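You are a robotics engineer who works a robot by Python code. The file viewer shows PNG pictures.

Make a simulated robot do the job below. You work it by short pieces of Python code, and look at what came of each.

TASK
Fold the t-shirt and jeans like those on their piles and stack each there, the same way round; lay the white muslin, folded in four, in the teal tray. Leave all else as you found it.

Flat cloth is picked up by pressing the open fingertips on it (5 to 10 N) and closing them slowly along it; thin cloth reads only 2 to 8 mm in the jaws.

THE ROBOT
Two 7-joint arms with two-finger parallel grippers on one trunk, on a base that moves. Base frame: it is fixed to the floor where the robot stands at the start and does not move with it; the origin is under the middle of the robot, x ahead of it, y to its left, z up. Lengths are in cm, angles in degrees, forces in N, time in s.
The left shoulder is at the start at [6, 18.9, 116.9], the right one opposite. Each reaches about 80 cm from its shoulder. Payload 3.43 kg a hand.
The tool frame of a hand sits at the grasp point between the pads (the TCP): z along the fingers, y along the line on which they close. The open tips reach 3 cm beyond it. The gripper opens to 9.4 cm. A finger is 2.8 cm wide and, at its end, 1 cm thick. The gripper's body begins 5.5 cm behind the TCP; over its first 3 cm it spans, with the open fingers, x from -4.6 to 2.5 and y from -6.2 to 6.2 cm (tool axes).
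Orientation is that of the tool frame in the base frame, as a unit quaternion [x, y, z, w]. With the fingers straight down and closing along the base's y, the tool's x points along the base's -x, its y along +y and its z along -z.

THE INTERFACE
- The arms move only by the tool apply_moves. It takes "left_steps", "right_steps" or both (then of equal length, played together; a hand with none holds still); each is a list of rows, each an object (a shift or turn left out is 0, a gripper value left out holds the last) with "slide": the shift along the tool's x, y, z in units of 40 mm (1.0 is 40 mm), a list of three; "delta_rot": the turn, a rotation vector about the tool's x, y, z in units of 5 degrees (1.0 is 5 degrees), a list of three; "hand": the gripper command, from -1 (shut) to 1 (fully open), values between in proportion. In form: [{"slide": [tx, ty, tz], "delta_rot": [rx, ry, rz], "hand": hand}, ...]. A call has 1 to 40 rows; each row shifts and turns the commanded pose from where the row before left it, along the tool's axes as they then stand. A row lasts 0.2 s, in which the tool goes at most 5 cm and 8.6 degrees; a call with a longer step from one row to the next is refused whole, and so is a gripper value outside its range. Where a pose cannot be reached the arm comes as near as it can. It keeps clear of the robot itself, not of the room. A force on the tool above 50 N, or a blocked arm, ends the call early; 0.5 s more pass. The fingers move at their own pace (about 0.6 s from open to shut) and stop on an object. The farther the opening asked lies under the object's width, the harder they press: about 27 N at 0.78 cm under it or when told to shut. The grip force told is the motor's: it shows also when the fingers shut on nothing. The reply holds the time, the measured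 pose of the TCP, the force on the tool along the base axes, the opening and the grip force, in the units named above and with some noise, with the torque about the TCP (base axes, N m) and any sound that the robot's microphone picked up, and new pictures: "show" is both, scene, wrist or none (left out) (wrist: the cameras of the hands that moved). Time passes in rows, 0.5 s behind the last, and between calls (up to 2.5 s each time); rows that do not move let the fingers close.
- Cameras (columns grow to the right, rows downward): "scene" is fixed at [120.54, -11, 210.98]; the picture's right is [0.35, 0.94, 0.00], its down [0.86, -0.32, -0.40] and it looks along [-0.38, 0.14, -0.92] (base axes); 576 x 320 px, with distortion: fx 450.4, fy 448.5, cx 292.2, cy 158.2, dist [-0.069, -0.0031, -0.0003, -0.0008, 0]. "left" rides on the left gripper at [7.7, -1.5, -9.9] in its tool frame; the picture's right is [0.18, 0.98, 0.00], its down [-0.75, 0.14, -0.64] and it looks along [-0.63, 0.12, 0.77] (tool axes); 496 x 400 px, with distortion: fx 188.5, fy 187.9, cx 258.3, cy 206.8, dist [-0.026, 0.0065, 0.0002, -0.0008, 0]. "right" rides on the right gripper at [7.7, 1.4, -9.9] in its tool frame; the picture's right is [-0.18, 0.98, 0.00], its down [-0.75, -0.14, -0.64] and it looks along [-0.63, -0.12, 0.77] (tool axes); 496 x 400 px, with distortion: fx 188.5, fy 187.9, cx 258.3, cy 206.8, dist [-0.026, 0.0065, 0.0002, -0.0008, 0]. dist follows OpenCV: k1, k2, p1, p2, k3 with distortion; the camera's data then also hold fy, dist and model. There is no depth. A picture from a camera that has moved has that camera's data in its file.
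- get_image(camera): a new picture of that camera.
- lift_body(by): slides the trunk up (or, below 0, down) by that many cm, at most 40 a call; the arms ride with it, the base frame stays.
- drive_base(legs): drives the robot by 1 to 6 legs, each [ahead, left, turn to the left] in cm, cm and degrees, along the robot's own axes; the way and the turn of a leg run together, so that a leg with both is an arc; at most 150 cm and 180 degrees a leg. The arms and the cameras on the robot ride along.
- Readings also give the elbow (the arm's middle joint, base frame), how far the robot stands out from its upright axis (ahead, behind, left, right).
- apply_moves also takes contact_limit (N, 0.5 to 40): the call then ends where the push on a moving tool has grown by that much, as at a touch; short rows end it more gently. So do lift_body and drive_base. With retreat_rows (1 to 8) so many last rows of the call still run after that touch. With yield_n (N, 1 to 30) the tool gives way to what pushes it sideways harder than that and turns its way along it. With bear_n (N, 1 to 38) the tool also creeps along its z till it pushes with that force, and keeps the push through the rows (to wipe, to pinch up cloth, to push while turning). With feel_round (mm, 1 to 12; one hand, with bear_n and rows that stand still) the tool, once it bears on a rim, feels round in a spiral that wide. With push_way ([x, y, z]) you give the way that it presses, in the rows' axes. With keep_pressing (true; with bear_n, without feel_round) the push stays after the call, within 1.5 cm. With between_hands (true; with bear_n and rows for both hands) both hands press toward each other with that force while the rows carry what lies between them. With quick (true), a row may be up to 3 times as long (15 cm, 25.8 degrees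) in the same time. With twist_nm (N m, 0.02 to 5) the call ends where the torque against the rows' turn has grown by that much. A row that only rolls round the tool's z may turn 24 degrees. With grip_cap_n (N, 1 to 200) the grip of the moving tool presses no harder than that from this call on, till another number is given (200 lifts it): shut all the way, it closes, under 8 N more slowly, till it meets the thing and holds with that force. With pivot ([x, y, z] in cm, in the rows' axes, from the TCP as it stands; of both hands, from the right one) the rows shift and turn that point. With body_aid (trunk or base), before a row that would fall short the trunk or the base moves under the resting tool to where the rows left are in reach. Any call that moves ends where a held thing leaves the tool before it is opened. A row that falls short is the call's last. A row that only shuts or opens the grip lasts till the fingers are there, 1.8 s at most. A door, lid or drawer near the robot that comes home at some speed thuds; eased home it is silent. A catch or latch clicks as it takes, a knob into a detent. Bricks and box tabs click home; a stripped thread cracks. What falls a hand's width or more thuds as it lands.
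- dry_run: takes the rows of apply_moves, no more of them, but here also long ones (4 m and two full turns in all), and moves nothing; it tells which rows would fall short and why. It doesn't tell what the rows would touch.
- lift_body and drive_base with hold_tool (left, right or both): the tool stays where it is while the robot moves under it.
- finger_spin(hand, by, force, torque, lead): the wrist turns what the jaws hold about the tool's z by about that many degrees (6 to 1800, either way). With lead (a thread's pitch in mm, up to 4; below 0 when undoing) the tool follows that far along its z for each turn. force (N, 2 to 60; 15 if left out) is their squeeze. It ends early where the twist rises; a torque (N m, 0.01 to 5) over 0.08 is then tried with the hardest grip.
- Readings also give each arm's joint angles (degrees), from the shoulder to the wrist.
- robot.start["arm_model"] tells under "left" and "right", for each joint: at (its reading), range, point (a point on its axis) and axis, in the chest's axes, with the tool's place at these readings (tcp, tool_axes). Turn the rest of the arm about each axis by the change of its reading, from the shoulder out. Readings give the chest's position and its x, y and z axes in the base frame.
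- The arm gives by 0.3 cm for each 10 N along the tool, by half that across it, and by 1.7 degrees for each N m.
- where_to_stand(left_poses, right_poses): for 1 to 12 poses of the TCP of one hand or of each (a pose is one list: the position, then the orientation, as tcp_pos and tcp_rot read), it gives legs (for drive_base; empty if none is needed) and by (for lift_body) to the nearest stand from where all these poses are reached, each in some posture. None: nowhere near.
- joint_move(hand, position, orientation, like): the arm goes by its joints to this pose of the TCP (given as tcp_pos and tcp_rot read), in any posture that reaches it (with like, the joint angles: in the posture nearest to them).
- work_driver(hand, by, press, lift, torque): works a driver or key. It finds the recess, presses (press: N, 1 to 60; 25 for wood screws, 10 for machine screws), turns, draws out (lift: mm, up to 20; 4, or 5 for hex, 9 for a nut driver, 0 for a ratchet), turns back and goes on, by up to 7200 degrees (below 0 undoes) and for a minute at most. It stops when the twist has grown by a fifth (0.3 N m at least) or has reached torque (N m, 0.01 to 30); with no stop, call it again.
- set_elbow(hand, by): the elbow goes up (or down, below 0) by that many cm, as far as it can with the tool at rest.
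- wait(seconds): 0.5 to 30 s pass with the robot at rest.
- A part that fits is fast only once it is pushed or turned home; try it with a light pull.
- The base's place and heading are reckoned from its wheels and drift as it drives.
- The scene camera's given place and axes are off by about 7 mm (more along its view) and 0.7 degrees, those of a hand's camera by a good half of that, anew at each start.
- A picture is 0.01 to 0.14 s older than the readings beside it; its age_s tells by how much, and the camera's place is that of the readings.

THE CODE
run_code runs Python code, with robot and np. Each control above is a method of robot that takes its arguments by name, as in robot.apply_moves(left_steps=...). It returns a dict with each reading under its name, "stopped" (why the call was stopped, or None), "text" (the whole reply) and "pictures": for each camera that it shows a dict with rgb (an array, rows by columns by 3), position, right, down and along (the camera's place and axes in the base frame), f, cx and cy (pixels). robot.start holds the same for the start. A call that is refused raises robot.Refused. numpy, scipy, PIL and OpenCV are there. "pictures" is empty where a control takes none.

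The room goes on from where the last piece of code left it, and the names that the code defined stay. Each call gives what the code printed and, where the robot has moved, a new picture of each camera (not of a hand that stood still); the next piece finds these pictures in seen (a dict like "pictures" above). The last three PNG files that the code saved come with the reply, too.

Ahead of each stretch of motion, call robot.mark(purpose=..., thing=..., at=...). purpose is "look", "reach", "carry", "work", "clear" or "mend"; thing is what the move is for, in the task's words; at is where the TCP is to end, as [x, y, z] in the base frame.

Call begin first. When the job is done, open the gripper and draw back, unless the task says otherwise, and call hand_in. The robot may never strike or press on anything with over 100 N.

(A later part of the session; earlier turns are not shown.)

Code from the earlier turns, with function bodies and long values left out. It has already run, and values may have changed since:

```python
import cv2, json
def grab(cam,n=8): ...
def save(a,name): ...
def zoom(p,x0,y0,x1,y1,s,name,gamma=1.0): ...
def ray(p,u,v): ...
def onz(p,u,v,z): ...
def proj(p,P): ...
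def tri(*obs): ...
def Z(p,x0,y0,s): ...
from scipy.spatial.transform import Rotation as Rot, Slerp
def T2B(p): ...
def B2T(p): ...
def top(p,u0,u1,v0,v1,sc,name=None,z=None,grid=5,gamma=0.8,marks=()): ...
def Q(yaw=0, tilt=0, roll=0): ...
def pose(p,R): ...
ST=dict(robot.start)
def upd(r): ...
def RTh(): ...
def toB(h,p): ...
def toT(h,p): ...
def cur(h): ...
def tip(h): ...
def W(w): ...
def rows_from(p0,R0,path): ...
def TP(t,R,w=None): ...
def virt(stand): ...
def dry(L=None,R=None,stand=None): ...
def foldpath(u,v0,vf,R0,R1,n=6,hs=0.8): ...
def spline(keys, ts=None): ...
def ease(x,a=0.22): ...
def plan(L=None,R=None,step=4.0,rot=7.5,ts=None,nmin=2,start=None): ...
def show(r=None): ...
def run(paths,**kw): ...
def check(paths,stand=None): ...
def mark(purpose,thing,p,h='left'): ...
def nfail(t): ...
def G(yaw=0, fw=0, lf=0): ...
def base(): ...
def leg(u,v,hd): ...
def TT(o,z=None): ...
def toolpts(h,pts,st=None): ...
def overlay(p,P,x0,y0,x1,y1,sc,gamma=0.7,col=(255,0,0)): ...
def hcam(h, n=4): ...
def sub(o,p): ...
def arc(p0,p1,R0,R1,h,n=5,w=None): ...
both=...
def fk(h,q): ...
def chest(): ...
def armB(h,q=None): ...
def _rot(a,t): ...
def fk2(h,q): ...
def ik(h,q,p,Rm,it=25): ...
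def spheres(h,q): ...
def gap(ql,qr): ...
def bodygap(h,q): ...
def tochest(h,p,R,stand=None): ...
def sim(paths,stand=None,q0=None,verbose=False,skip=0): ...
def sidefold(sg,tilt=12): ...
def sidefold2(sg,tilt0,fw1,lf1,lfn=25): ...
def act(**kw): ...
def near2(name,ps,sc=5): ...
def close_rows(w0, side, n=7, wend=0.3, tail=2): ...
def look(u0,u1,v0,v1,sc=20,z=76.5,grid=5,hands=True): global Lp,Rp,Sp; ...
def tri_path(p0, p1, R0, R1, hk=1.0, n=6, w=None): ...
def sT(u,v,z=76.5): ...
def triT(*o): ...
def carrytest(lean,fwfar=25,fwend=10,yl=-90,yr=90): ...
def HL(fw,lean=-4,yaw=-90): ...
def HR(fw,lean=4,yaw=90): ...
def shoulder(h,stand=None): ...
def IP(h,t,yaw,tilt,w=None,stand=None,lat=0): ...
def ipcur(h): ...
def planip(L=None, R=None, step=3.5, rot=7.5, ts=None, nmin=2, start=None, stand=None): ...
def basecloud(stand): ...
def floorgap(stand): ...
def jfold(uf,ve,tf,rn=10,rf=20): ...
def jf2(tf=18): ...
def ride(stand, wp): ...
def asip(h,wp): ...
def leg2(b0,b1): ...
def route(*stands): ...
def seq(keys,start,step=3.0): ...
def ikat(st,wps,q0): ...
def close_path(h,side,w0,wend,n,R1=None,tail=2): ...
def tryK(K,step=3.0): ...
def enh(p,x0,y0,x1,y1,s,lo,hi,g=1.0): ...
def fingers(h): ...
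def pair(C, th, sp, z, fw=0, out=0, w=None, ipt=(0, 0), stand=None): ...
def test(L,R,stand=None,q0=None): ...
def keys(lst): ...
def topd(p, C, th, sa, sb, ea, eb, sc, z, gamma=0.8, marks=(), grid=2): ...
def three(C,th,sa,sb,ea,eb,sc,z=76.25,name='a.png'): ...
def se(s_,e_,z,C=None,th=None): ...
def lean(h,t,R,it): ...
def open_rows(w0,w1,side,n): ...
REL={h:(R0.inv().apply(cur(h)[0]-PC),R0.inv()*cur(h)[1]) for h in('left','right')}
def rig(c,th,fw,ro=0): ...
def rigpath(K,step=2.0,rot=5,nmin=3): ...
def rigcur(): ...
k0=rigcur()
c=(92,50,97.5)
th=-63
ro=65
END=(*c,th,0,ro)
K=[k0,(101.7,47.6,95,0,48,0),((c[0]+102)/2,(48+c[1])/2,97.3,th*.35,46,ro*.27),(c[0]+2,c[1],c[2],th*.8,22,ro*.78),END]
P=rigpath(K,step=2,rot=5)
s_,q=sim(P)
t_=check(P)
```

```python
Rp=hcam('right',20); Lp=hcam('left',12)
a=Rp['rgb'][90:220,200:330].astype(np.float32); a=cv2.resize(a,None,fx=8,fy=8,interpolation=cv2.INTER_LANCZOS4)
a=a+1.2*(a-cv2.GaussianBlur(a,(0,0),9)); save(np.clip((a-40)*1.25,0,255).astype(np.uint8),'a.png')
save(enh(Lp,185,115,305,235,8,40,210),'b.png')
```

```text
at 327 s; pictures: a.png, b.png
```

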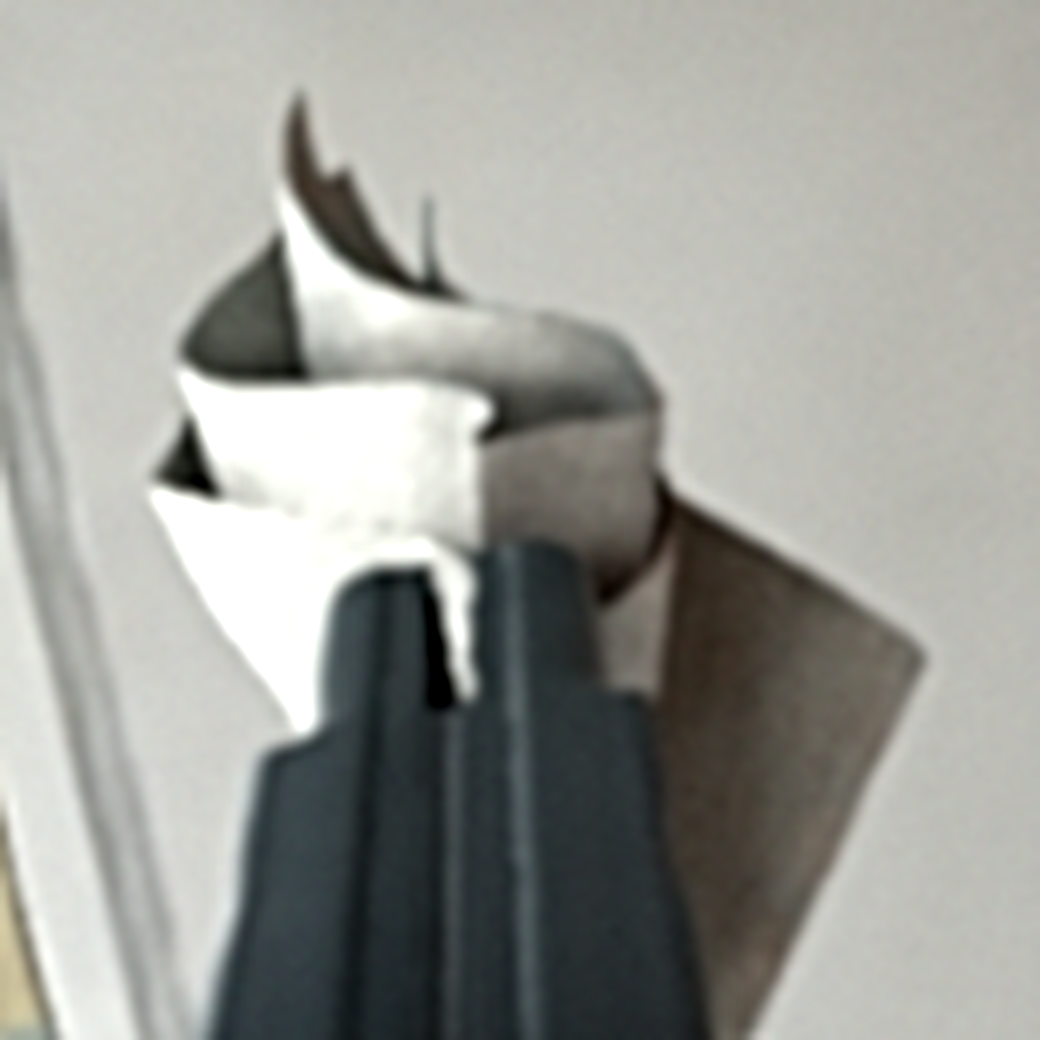

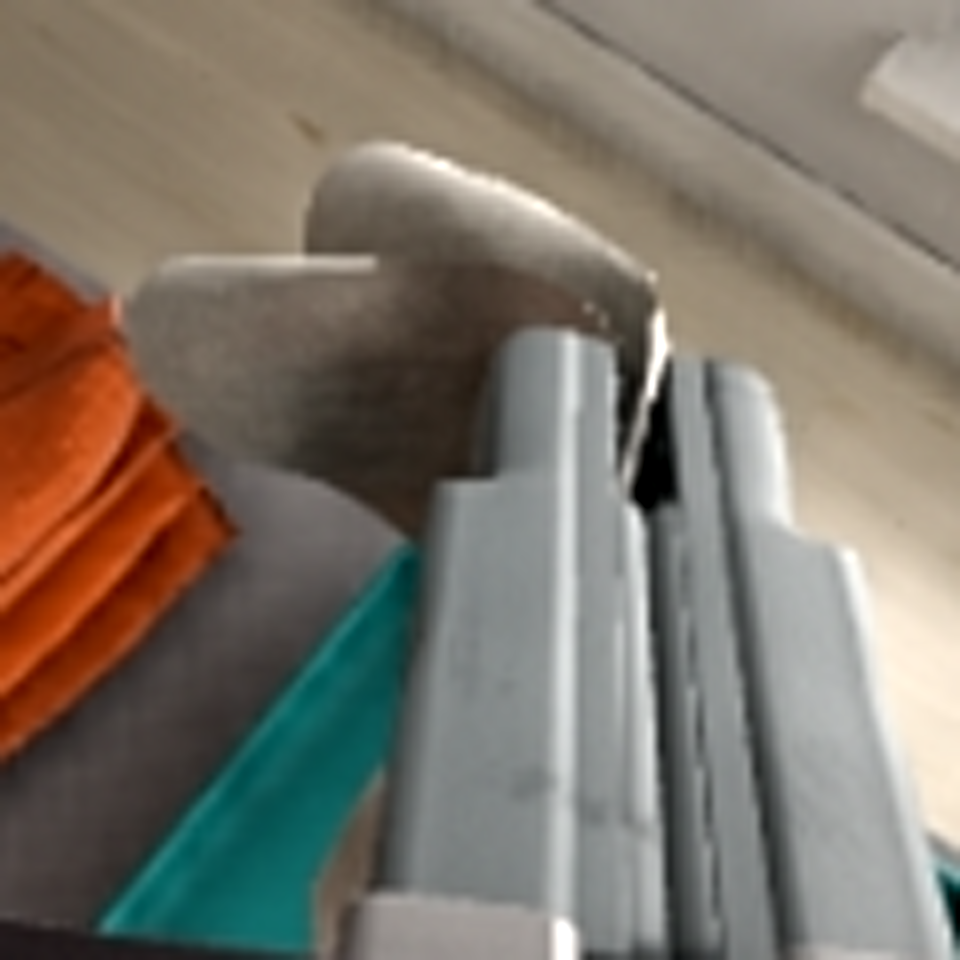

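```python
mark('mend','white muslin',cur('right')[0],'right')
r=act(right_steps=[{'slide':[0,0,0],'hand':W(w)} for w in(2.0,4.0,6.0)])
def rview(name='a.png',x0=170,y0=80,x1=350,y1=230,sc=6):
    global Rp
    Rp=hcam('right',20); a=Rp['rgb'][y0:y1,x0:x1].astype(np.float32); a=cv2.resize(a,None,fx=sc,fy=sc,interpolation=cv2.INTER_LANCZOS4)
    a=a+1.0*(a-cv2.GaussianBlur(a,(0,0),sc*1.1)); save(np.clip((a-40)*1.15,0,255).astype(np.uint8),name)
rview(); Sp=grab('scene',16); save(enh(Sp,380,190,455,265,12,60,256,1.6),'s.png')
```

```text
left tip [ 93.92  50.91 102.26] z [ 0.78  0.4  -0.48] y [ 0.46 -0.89  0.01] w 0.33 F [-0.4, -0.3, 0.0] q [-31  46  28  58 -86  48 -57]
right tip [89.69 48.83 92.87] z [ 0.82  0.42 -0.39] y [-0.46  0.89 -0.01] w 6.01 F [0.6, -0.2, 0.2] q [-14  28  81  35 -23 -33  13]
at 329 s; pictures: scene, right, a.png, s.png
```

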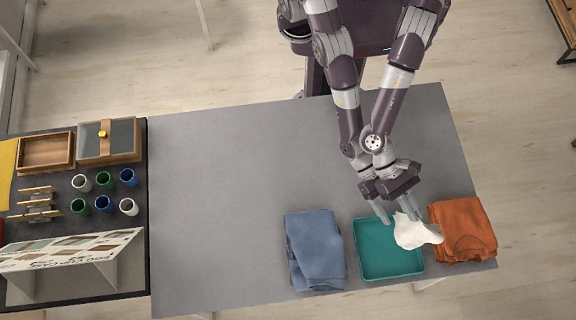

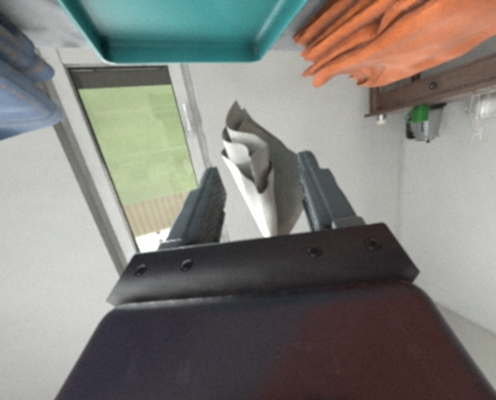

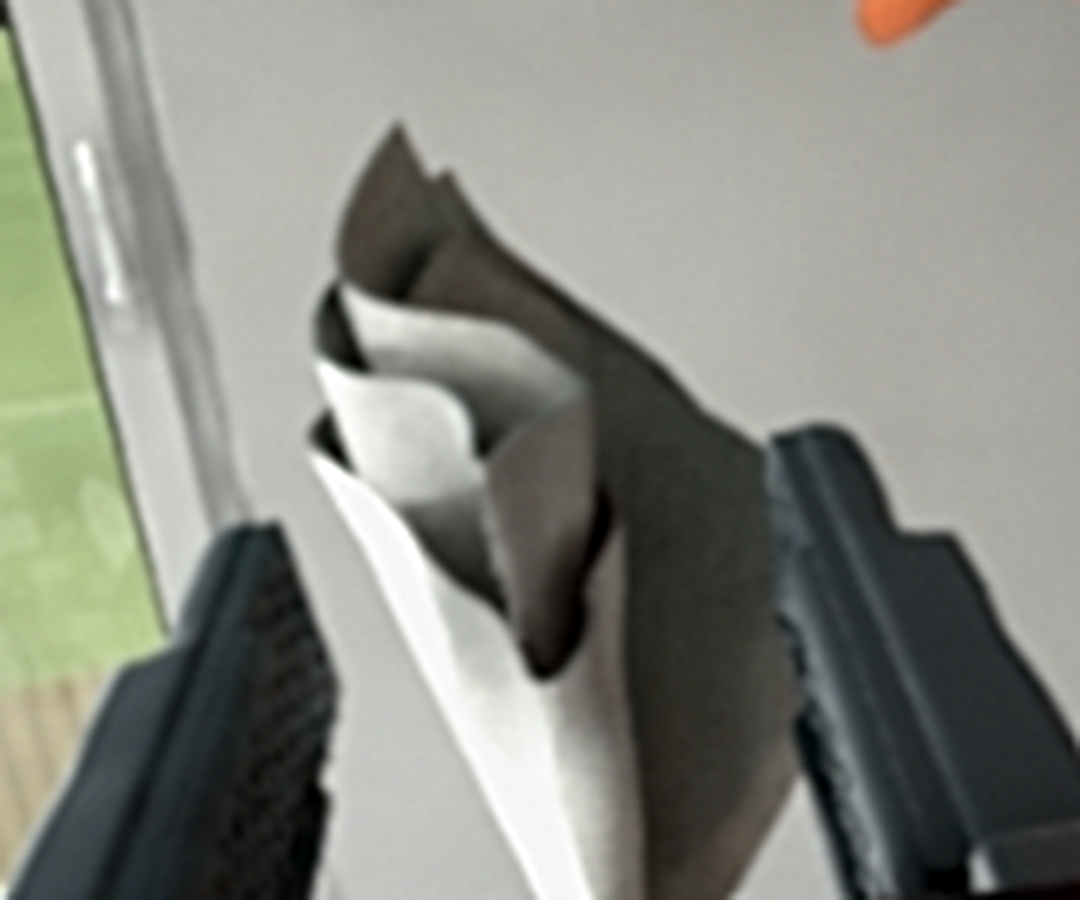

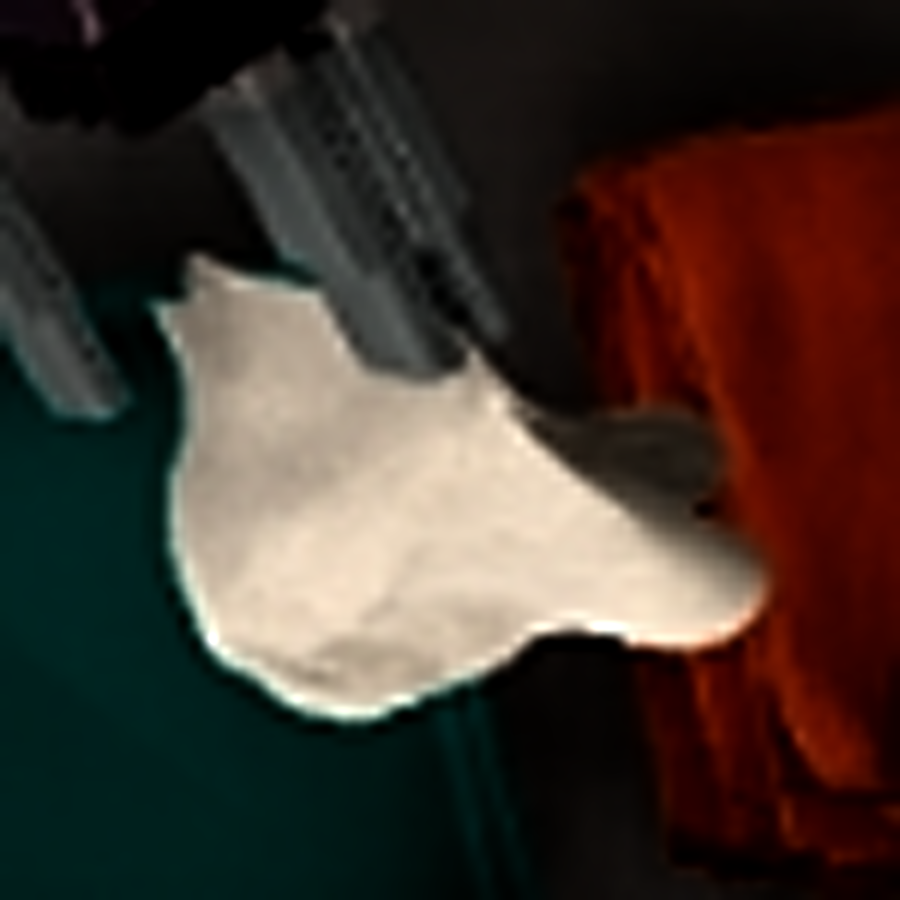

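```python
p,R=cur('right'); tool=lambda X: R.inv().apply(np.array(X)-p).round(2)
O=tip('left')+cur('left')[1].apply([1.3,0,-1.7]); print('O',tool(O))
zr=Z(Rp,170,80,6); zs=Z(Sp,380,190,12)
cam=B2T(Rp['position'])
def along(o,L):
    X=B2T(onz(*o,150.)); d=(X-cam)/np.linalg.norm(X-cam); 
    if d@R.apply([0,0,1])<0: d=-d
    b=d@(cam-O); disc=b*b-((cam-O)@(cam-O)-L*L); return None if disc<0 else tool(cam+d*(-b-np.sqrt(disc)))
for n,px,Ls in(('outer ridge',(545,678),(12.3,13,13.6)),('inner ridge',(482,455),(13,13.5,14)),('corner1',(400,125),(18,18.8)),('corner2',(447,172),(18,18.8)),('bulgeL inner',(320,362),(14,15)),('bulgeR inner',(588,390),(14,15))):
    print(n,[along(zr(*px),L) for L in Ls])
for a_ in((545,678),(482,455)):
    for b_ in((200,255),(155,300)):
        X,e=triT(zr(*a_),zs(*b_)); print(a_,b_,tool(X),e)
```

```text
O [-11.94  -0.19   2.14]
outer ridge [array([0.24, 0.08, 0.44]), array([ 0.82,  0.17, -0.36]), array([ 1.28,  0.25, -1.03])]
inner ridge [array([ 0.37, -0.82,  6.29]), array([ 1.45, -0.5 ,  3.84]), array([ 2.06, -0.32,  2.47])]
corner1 [array([ 5.93, -0.03, -0.02]), array([ 6.31,  0.29, -2.38])]
corner2 [array([ 5.76,  0.36, -1.11]), array([ 6.13,  0.57, -2.99])]
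bulgeL inner [None, array([ 2.6 , -2.49,  5.06])]
bulgeR inner [array([1.84, 0.95, 4.38]), array([3.  , 1.03, 1.46])]
(545, 678) (200, 255) [-0.63  0.02  1.61] [0.09, 0.09]
(545, 678) (155, 300) [-0.51 -0.67  1.86] [0.62, 0.62]
(482, 455) (200, 255) [1.86 0.35 2.32] [0.7, 0.7]
(482, 455) (155, 300) [ 1.99 -0.35  2.62] [0.02, 0.02]
at 329 s; pictures: none, as the robot has not moved
```

```python
p,R=cur('right')
P=plan(R=[(p+R.apply([0,-0.5,2.8]),R,6.6)],step=0.9); print(sim(P)[0]); t_=check(P)
if 'every row' in t_:
    mark('mend','white muslin',P['right'][-1][0],'right')
    r=run(P); rview('a.png')
```

```text
{'gap': 1.0, 'at': 4, 'err': [0.0, 0.0], 'body': 21.1}
5 rows: every row is in reach
["right joints allow a turn about the tool's z of: [160.0, -200.0]", 'stops so far: 1']
left tip [ 93.92  50.91 102.26] z [ 0.78  0.4  -0.48] y [ 0.46 -0.89  0.01] w 0.33 F [-0.3, -0.2, -0.1] q [-31  46  28  58 -86  48 -57]
right tip [92.2  49.52 91.87] z [ 0.82  0.42 -0.39] y [-0.46  0.89 -0.01] w 6.63 F [0.3, -0.1, -0.2] q [-14  37  74  31 -24 -31  15]
at 331 s; pictures: scene, right, a.png
```

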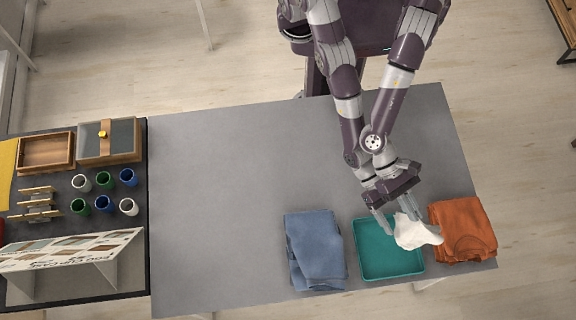

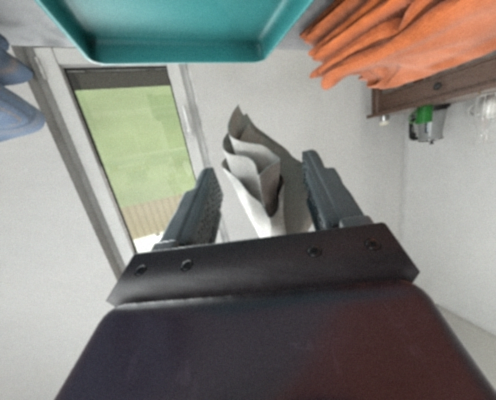

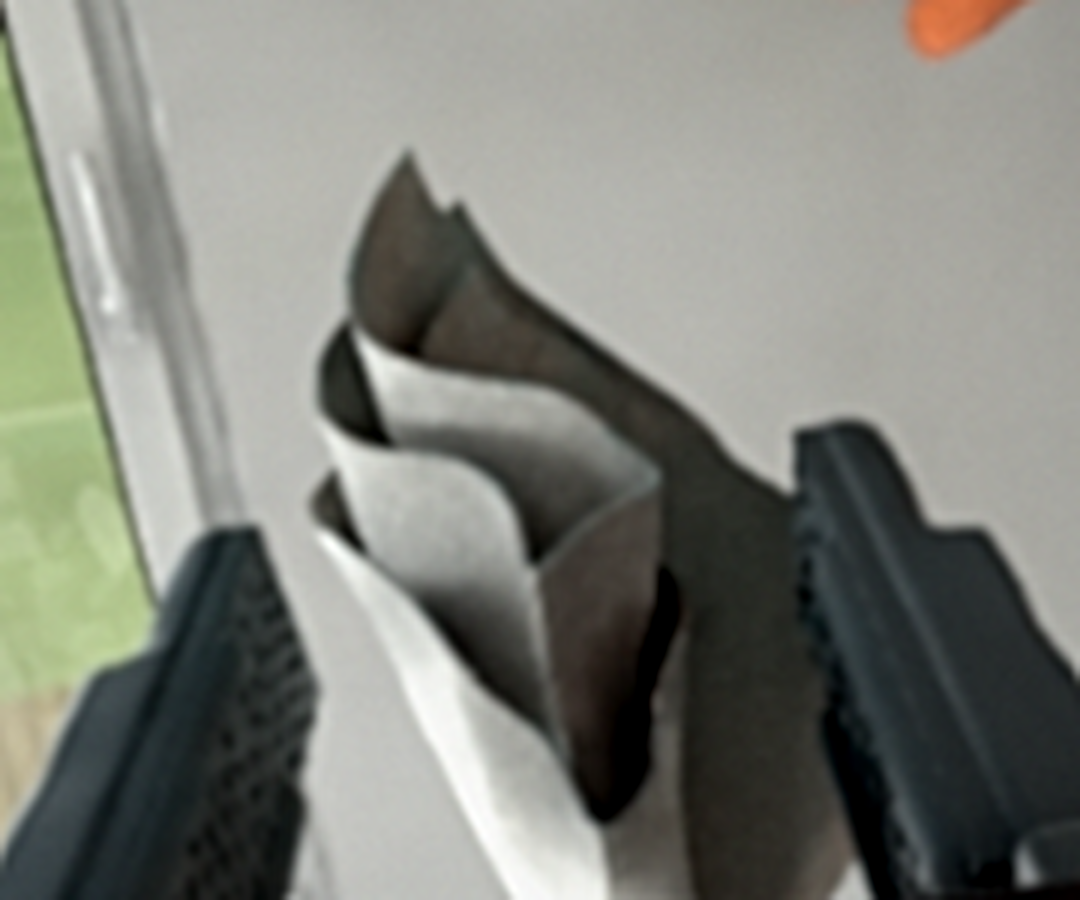

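```python
zr2=Z(Rp,170,80,6); p,R=cur('right'); tool=lambda X: R.inv().apply(np.array(X)-p).round(2)
for n,a_,b_ in(('outer ridge',(545,678),(605,820)),('inner ridge',(482,455),(537,565)),('corner1',(400,125),(408,152)),('corner2',(447,172),(458,205)),('bulgeR',(588,390),(660,472)),('bulgeL inner',(320,362),(325,425)),('bulgeL outer',(311,445),(311,515))):
    X,e=triT(zr(*a_),zr2(*b_)); print(n,tool(X),e,np.linalg.norm(X-O).round(1))
```

```text
outer ridge [-0.44  0.51 -1.24] [0.03, 0.03] 11.5
inner ridge [ 2.3   0.31 -0.68] [0.04, 0.04] 14.2
corner1 [ 3.63 -1.57 11.94] [0.06, 0.06] 20.0
corner2 [ 2.71 -0.86 11.67] [0.08, 0.08] 19.1
bulgeR [2.24 1.56 0.85] [0.06, 0.06] 14.2
bulgeL inner [ 1.64 -2.76  5.38] [0.02, 0.02] 15.1
bulgeL outer [ 0.29 -3.38  5.48] [0.05, 0.05] 14.1
at 331 s; pictures: none, as the robot has not moved
```

```python
p,R=cur('right')
R2=R*Rot.from_euler('y',-2.5,degrees=True)
if (R2.apply([0,0,-1])-R.apply([0,0,-1]))@R.apply([1,0,0])<0: R2=R*Rot.from_euler('y',2.5,degrees=True)
P=plan(R=[TP(tip('right')+R.apply([0,0.1,-0.6]),R2,1.2)],step=0.5,nmin=7)
P['right']+=[(P['right'][-1][0],R2,0.0)]*2
print(sim(P)[0]); t_=check(P)
if 'every row' in t_:
    mark('mend','white muslin',P['right'][-1][0],'right')
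    r=run(P); rview('a.png'); print(ST['right_gripper_force'])
```

```text
{'gap': 1.1, 'at': 0, 'err': [0.0, 0.0], 'body': 22.4}
9 rows: every row is in reach
["right joints allow a turn about the tool's z of: [160.0, -190.0]", 'stops so far: 1']
left tip [ 93.92  50.91 102.26] z [ 0.78  0.4  -0.48] y [ 0.46 -0.89  0.01] w 0.33 F [-0.3, -0.1, -0.1] q [-31  46  26  59 -87  48 -57]
right tip [91.66 49.35 92.07] z [ 0.83  0.43 -0.35] y [-0.46  0.89 -0.01] w 0.69 F [0.5, 0.0, -0.1] q [-14  36  78  28 -23 -34  14]
17.5
at 335 s; pictures: scene, right, a.png
```

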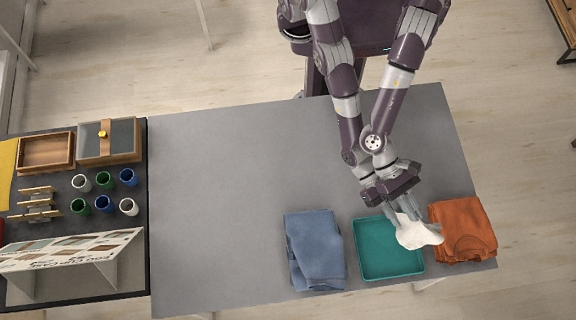

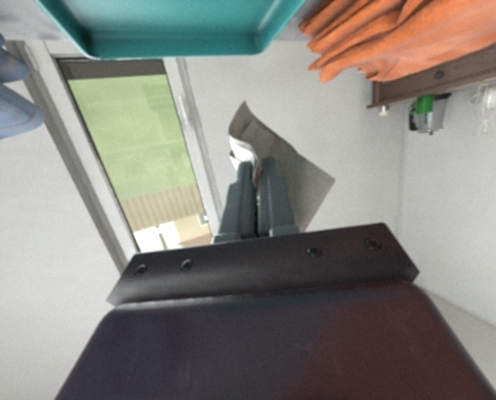

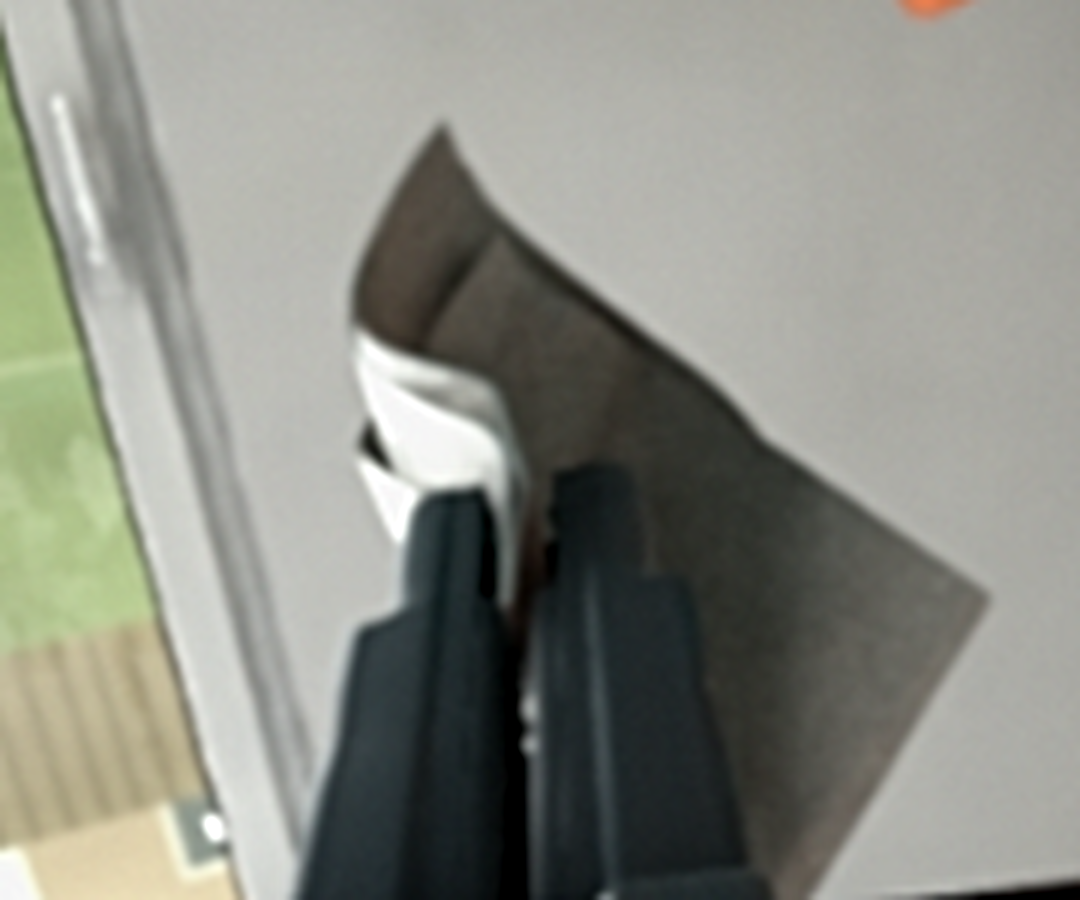

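```python
k1=rigcur(); print(np.round(k1,1))
Rr=Rot.from_euler('z',k1[3],degrees=True)*Rot.from_euler('y',-k1[4],degrees=True)*Rot.from_euler('x',k1[5],degrees=True)
print('old',REL['right'][0].round(2))
REL['right']=(Rr.inv().apply(cur('right')[0]-np.array(k1[:3])),Rr.inv()*cur('right')[1]); print('new',REL['right'][0].round(2))
K=[k1,(94,49.6,97.3,th*.8,20,ro*.78),(97.5,48.6,96.3,th*.35,40,ro*.27),(101.5,47.6,92.5,0,42,0)]
P=rigpath(K,step=1.8,rot=4.5); s_,q=sim(P); print(s_); t_=check(P)
if 'every row' in t_ and s_['gap']>=1.0:
    mark('mend','white muslin',P['left'][-1][0])
    r=run(P); print(ST['right_gripper_force'])
    Sp=grab('scene',12); Rp=hcam('right',12); Lp=hcam('left',12)
    save(enh(Lp,115,60,295,240,6,40,210),'a.png'); save(enh(Rp,225,80,395,250,6,120,256,1.5),'b.png'); save(enh(Sp,355,230,440,295,12,60,256,1.8),'s.png')
```

```text
[ 91.9  49.9  97.5 -62.8  -0.5  65.1]
old [-0.01 -5.36  3.41]
new [ 0.43 -5.39  1.16]
{'gap': 2.2, 'at': 0, 'err': [0.0, 0.0], 'body': 22.3}
29 rows: every row is in reach
["left joints allow a turn about the tool's z of: [120.0, -140.0]", "right joints allow a turn about the tool's z of: [240.0, -100.0]", 'stops so far: 1']
left tip [101.56  52.89  92.52] z [ 0.67 -0.06 -0.74] y [0.74 0.01 0.67] w 0.33 F [-0.1, -0.4, -0.3] q [-13  68   8  50 -27  12 -53]
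right tip [103.09  42.44  91.42] z [ 0.67  0.08 -0.74] y [-0.74 -0.01 -0.67] w 0.69 F [1.8, -0.2, 1.3] q [-11  86 -14  51 -12  15 -71]
16.9
at 345 s; pictures: scene, right, left, a.png, b.png, s.png
```

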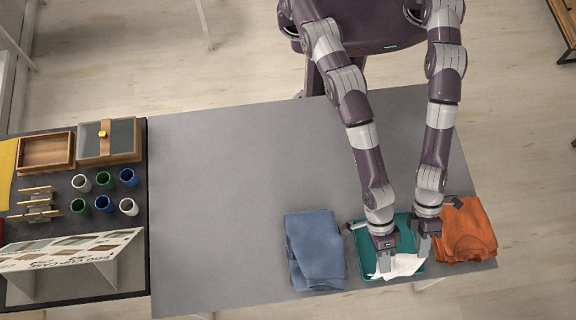

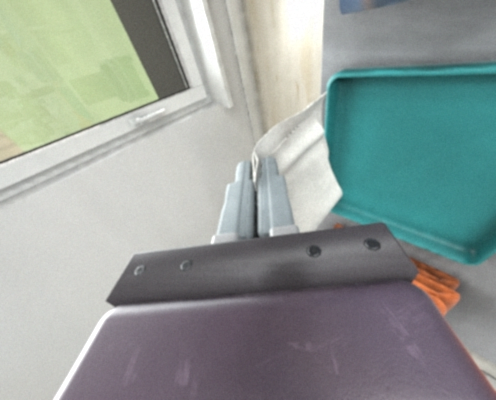

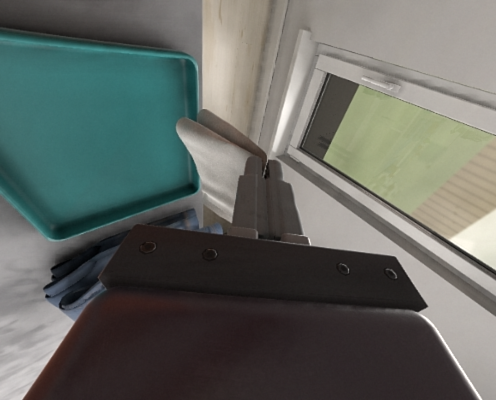

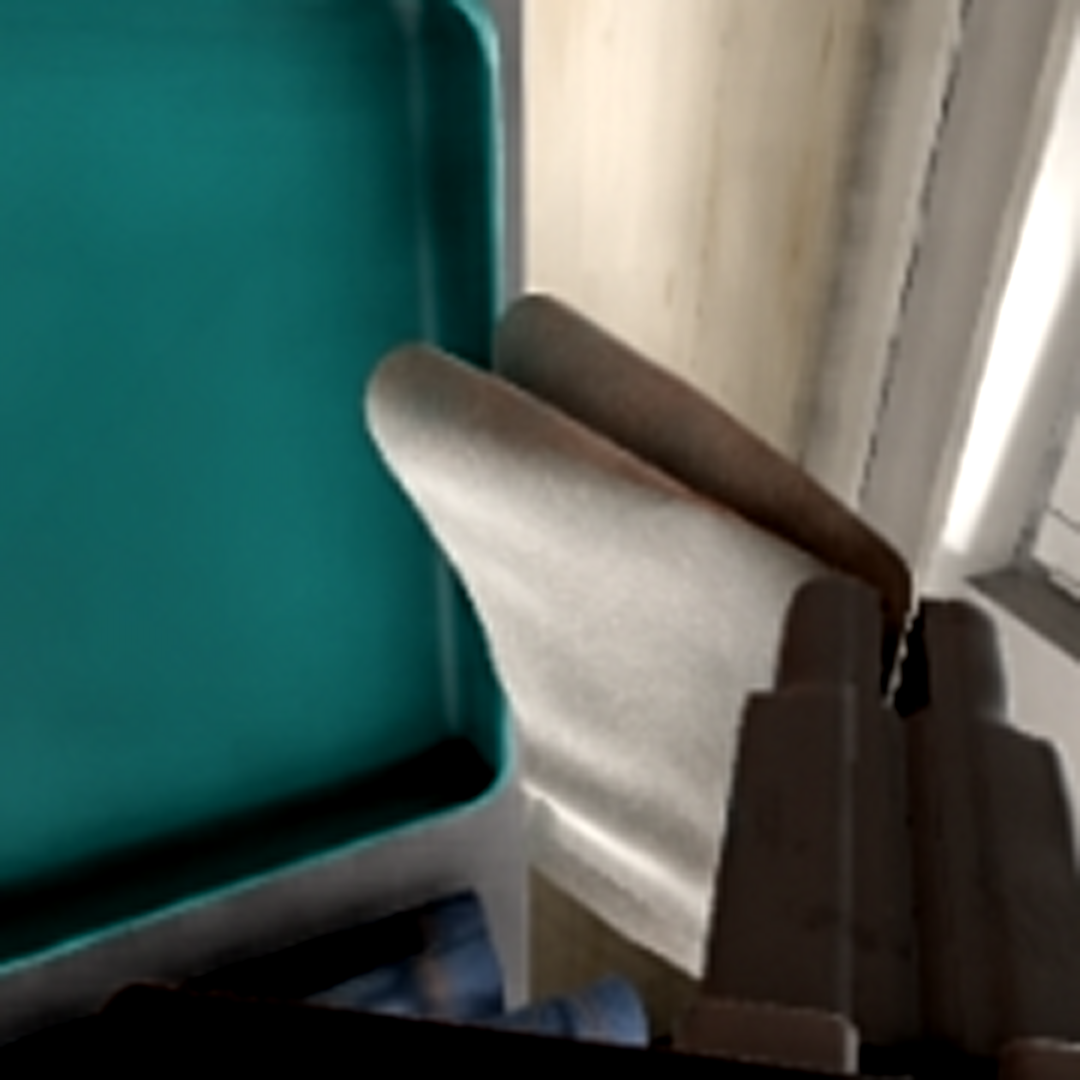

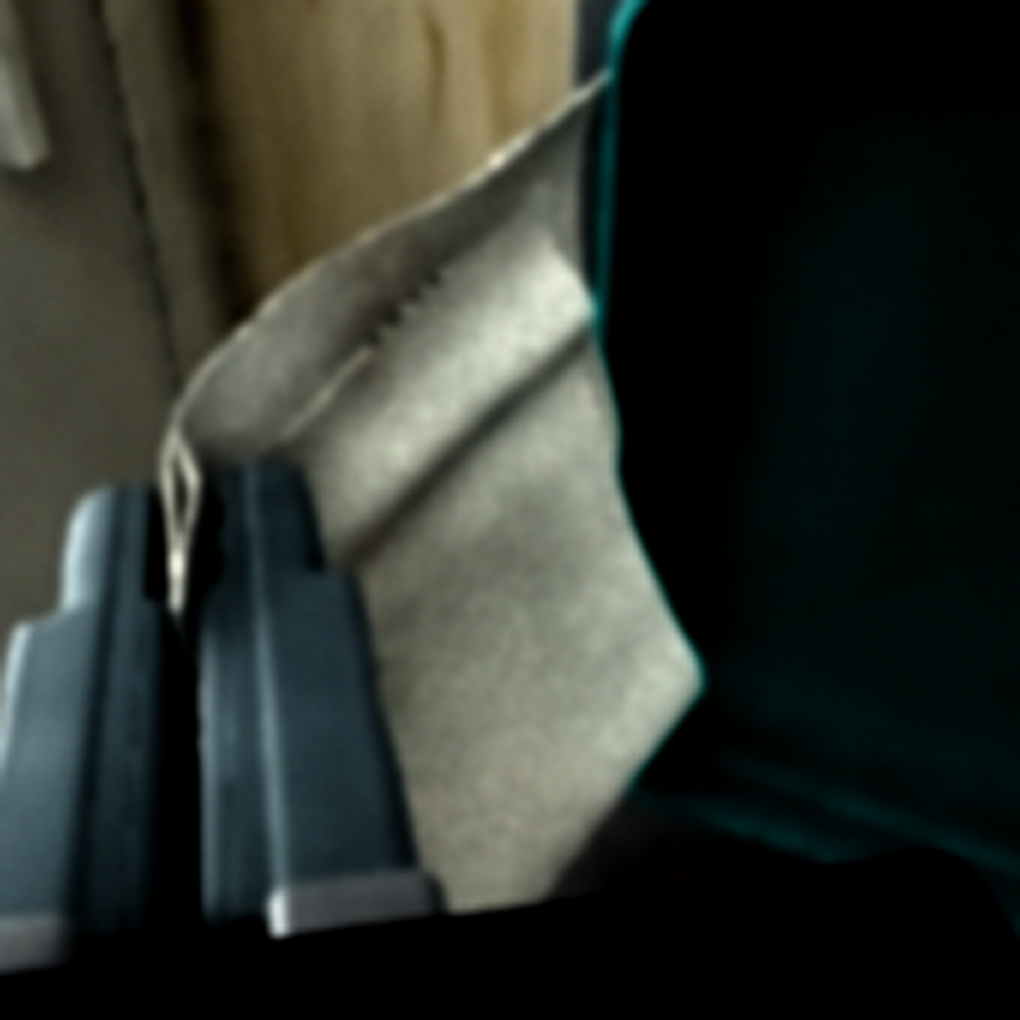

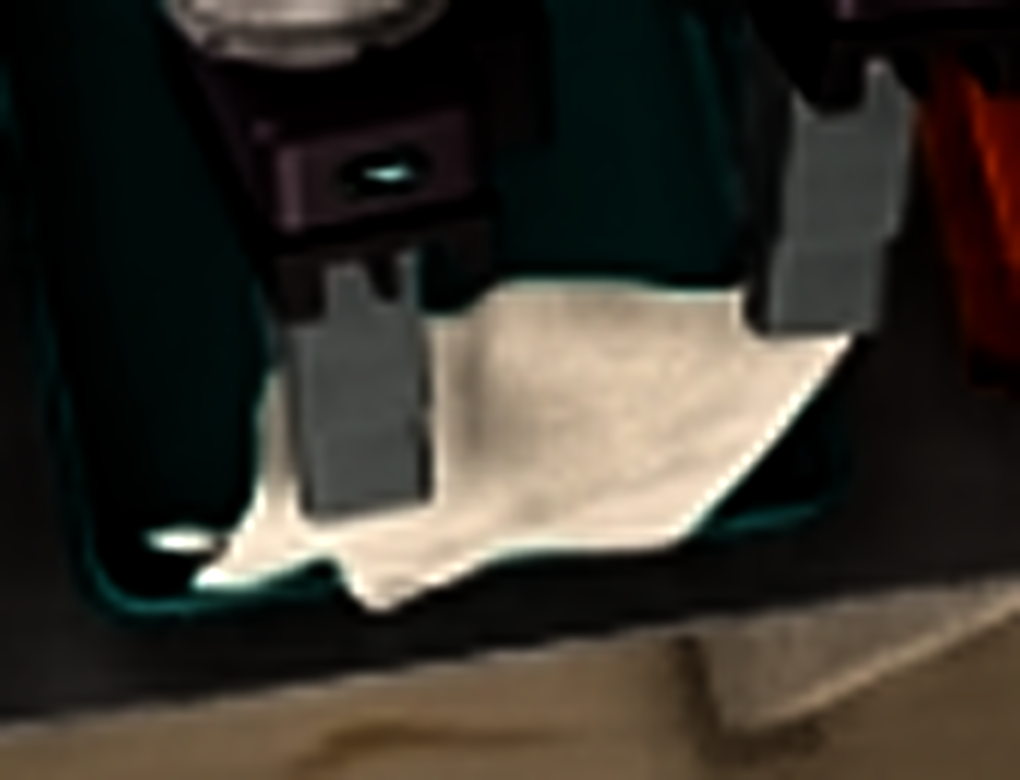

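```python
zl=Z(Lp,115,60,6); zr=Z(Rp,225,80,6); zs=Z(Sp,355,230,12)
print('near ply fold end',triT(zl(395,360),zr(705,680)))
print('far ply fold end',triT(zl(530,300),zs(675,543)))
for c in((195,582),(150,540),(380,610)): print('right corner',c,triT(zr(610,72),zs(*c)))
print('outer near corner',triT(zl(525,790),zr(550,235)),triT(zl(525,790),zr(595,305)))
save(np.hstack([top(Lp,82,110,34,62,26,None,z=78.1,grid=2,marks=[tip('left')[:2]]),top(Rp,82,110,34,62,26,None,z=78.5,grid=2,marks=[tip('right')[:2]])]),'a.png')
```

```text
near ply fold end (array([101.01,  51.99,  79.64]), [0.31, 0.31])
far ply fold end (array([104.37,  52.57,  79.02]), [0.09, 0.09])
right corner (195, 582) (array([103.71,  40.11,  80.  ]), [0.49, 0.49])
right corner (150, 540) (array([102.77,  39.21,  81.94]), [0.16, 0.16])
right corner (380, 610) (array([104.96,  42.89,  77.53]), [2.47, 2.47])
outer near corner (array([103.62,  41.78,  81.15]), [0.43, 0.43]) (array([102.78,  42.64,  81.85]), [0.05, 0.05])
at 345 s; pictures: a.png
```

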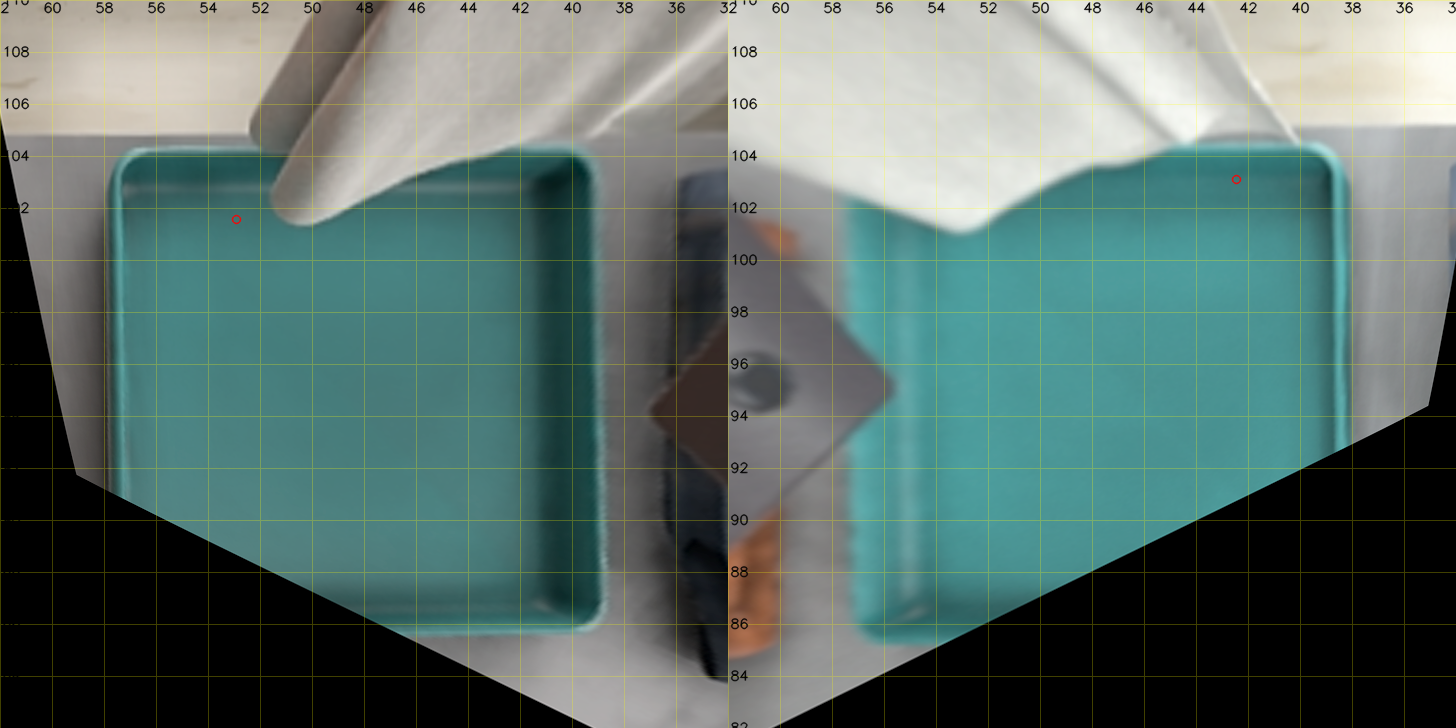

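```python
k2=rigcur(); print(np.round(k2,1))
K=[k2,(105.2,48.7,91.3,0,50,0),(105.3,49,88.9,0,51,0),(101,49,86.9,0,46,0),(96,49,83.2,0,39,0),(92.5,49,80.6,0,32,0),(90.6,49,79.5,0,29,0)]
P=rigpath(K,step=1.3,rot=3); s_,q=sim(P); print(s_); t_=check(P)
camz=[(p+R.apply([7.7,1.4,-9.9])).round(1).tolist() for p,R,w in P['right']]; print(camz[-12::3],camz[-1]); print([ (P[h][-1][0]+P[h][-1][1].apply([0,0,3])).round(1) for h in P])
if 'every row' in t_ and s_['gap']>=1.5:
    mark('carry','white muslin',P['left'][-1][0])
    r=run(P)
    look(80,108,34,62,30,77)
    save(np.hstack([top(Lp,82,108,35,61,28,None,z=77,grid=2,marks=[tip('left')[:2]]),top(Rp,82,108,35,61,28,None,z=77.4,grid=2,marks=[tip('right')[:2]],gamma=1.6)]),'a.png')
```

```text
[101.5  47.7  92.5  -0.3  41.8   0.2]
{'gap': 2.7, 'at': 8, 'err': [0.0, 1.5], 'body': 28.9}
29 rows: right hand would fall short: row 7, 9 (row 7: the arm is stretched; short by 0.8 cm and 1.0 degrees; another posture of the arm reaches the last pose; with body_aid the robot looks for a place from which the rows are in reach)
[[89.8, 35.1, 91.5], [87.9, 35.1, 90.1], [86.1, 35.1, 88.9], [85.0, 35.1, 88.3]] [84.8, 35.1, 88.2]
[array([90.6, 54.2, 79.5]), array([91.9, 43.8, 78.1])]
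at 345 s; pictures: scene
```

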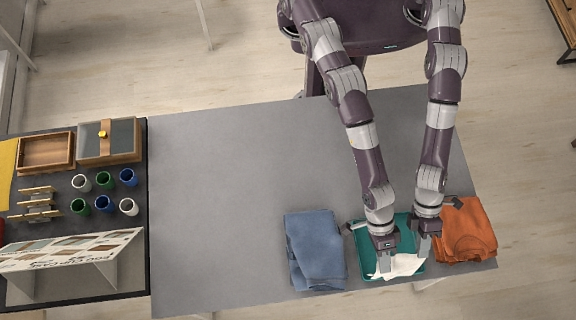

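```python
K=[k2,(104.2,48.7,91.4,0,55,0),(104.2,49,89.0,0,58,0),(100.5,49,86.7,0,51,0),(96,49,83.2,0,41,0),(92.5,49,80.7,0,33,0),(90.6,49,79.7,0,29,0)]
P=rigpath(K,step=1.3,rot=3); s_,q=sim(P); print(s_); t_=check(P)
if 'every row' in t_ and s_['gap']>=1.5 and max(s_['err'])<0.4:
    mark('carry','white muslin',P['left'][-1][0])
    r=run(P)
    look(80,108,34,62,30,77)
    save(np.hstack([top(Lp,82,108,35,61,28,None,z=77,grid=2,marks=[tip('left')[:2]]),top(Rp,82,108,35,61,28,None,z=77.4,grid=2,marks=[tip('right')[:2]],gamma=1.6)]),'a.png')
```

```text
{'gap': 2.9, 'at': 26, 'err': [0.0, 0.0], 'body': 29.1}
28 rows: every row is in reach
["left joints allow a turn about the tool's z of: [160.0, -140.0]", "right joints allow a turn about the tool's z of: [230.0, -120.0]", 'stops so far: 1']
left tip [90.72 54.1  79.65] z [ 0.49 -0.07 -0.87] y [0.87 0.02 0.49] w 0.33 F [-0.1, -0.3, 0.1] q [-14  69  20  60 -54   3 -23]
right tip [91.99 43.74 78.38] z [ 0.49  0.07 -0.87] y [-0.87 -0.01 -0.49] w 0.69 F [0.5, -0.3, 0.0] q [-14  89 -12  68 -30   6 -48]
at 353 s; pictures: scene, right, left, s.png, h.png, a.png
```

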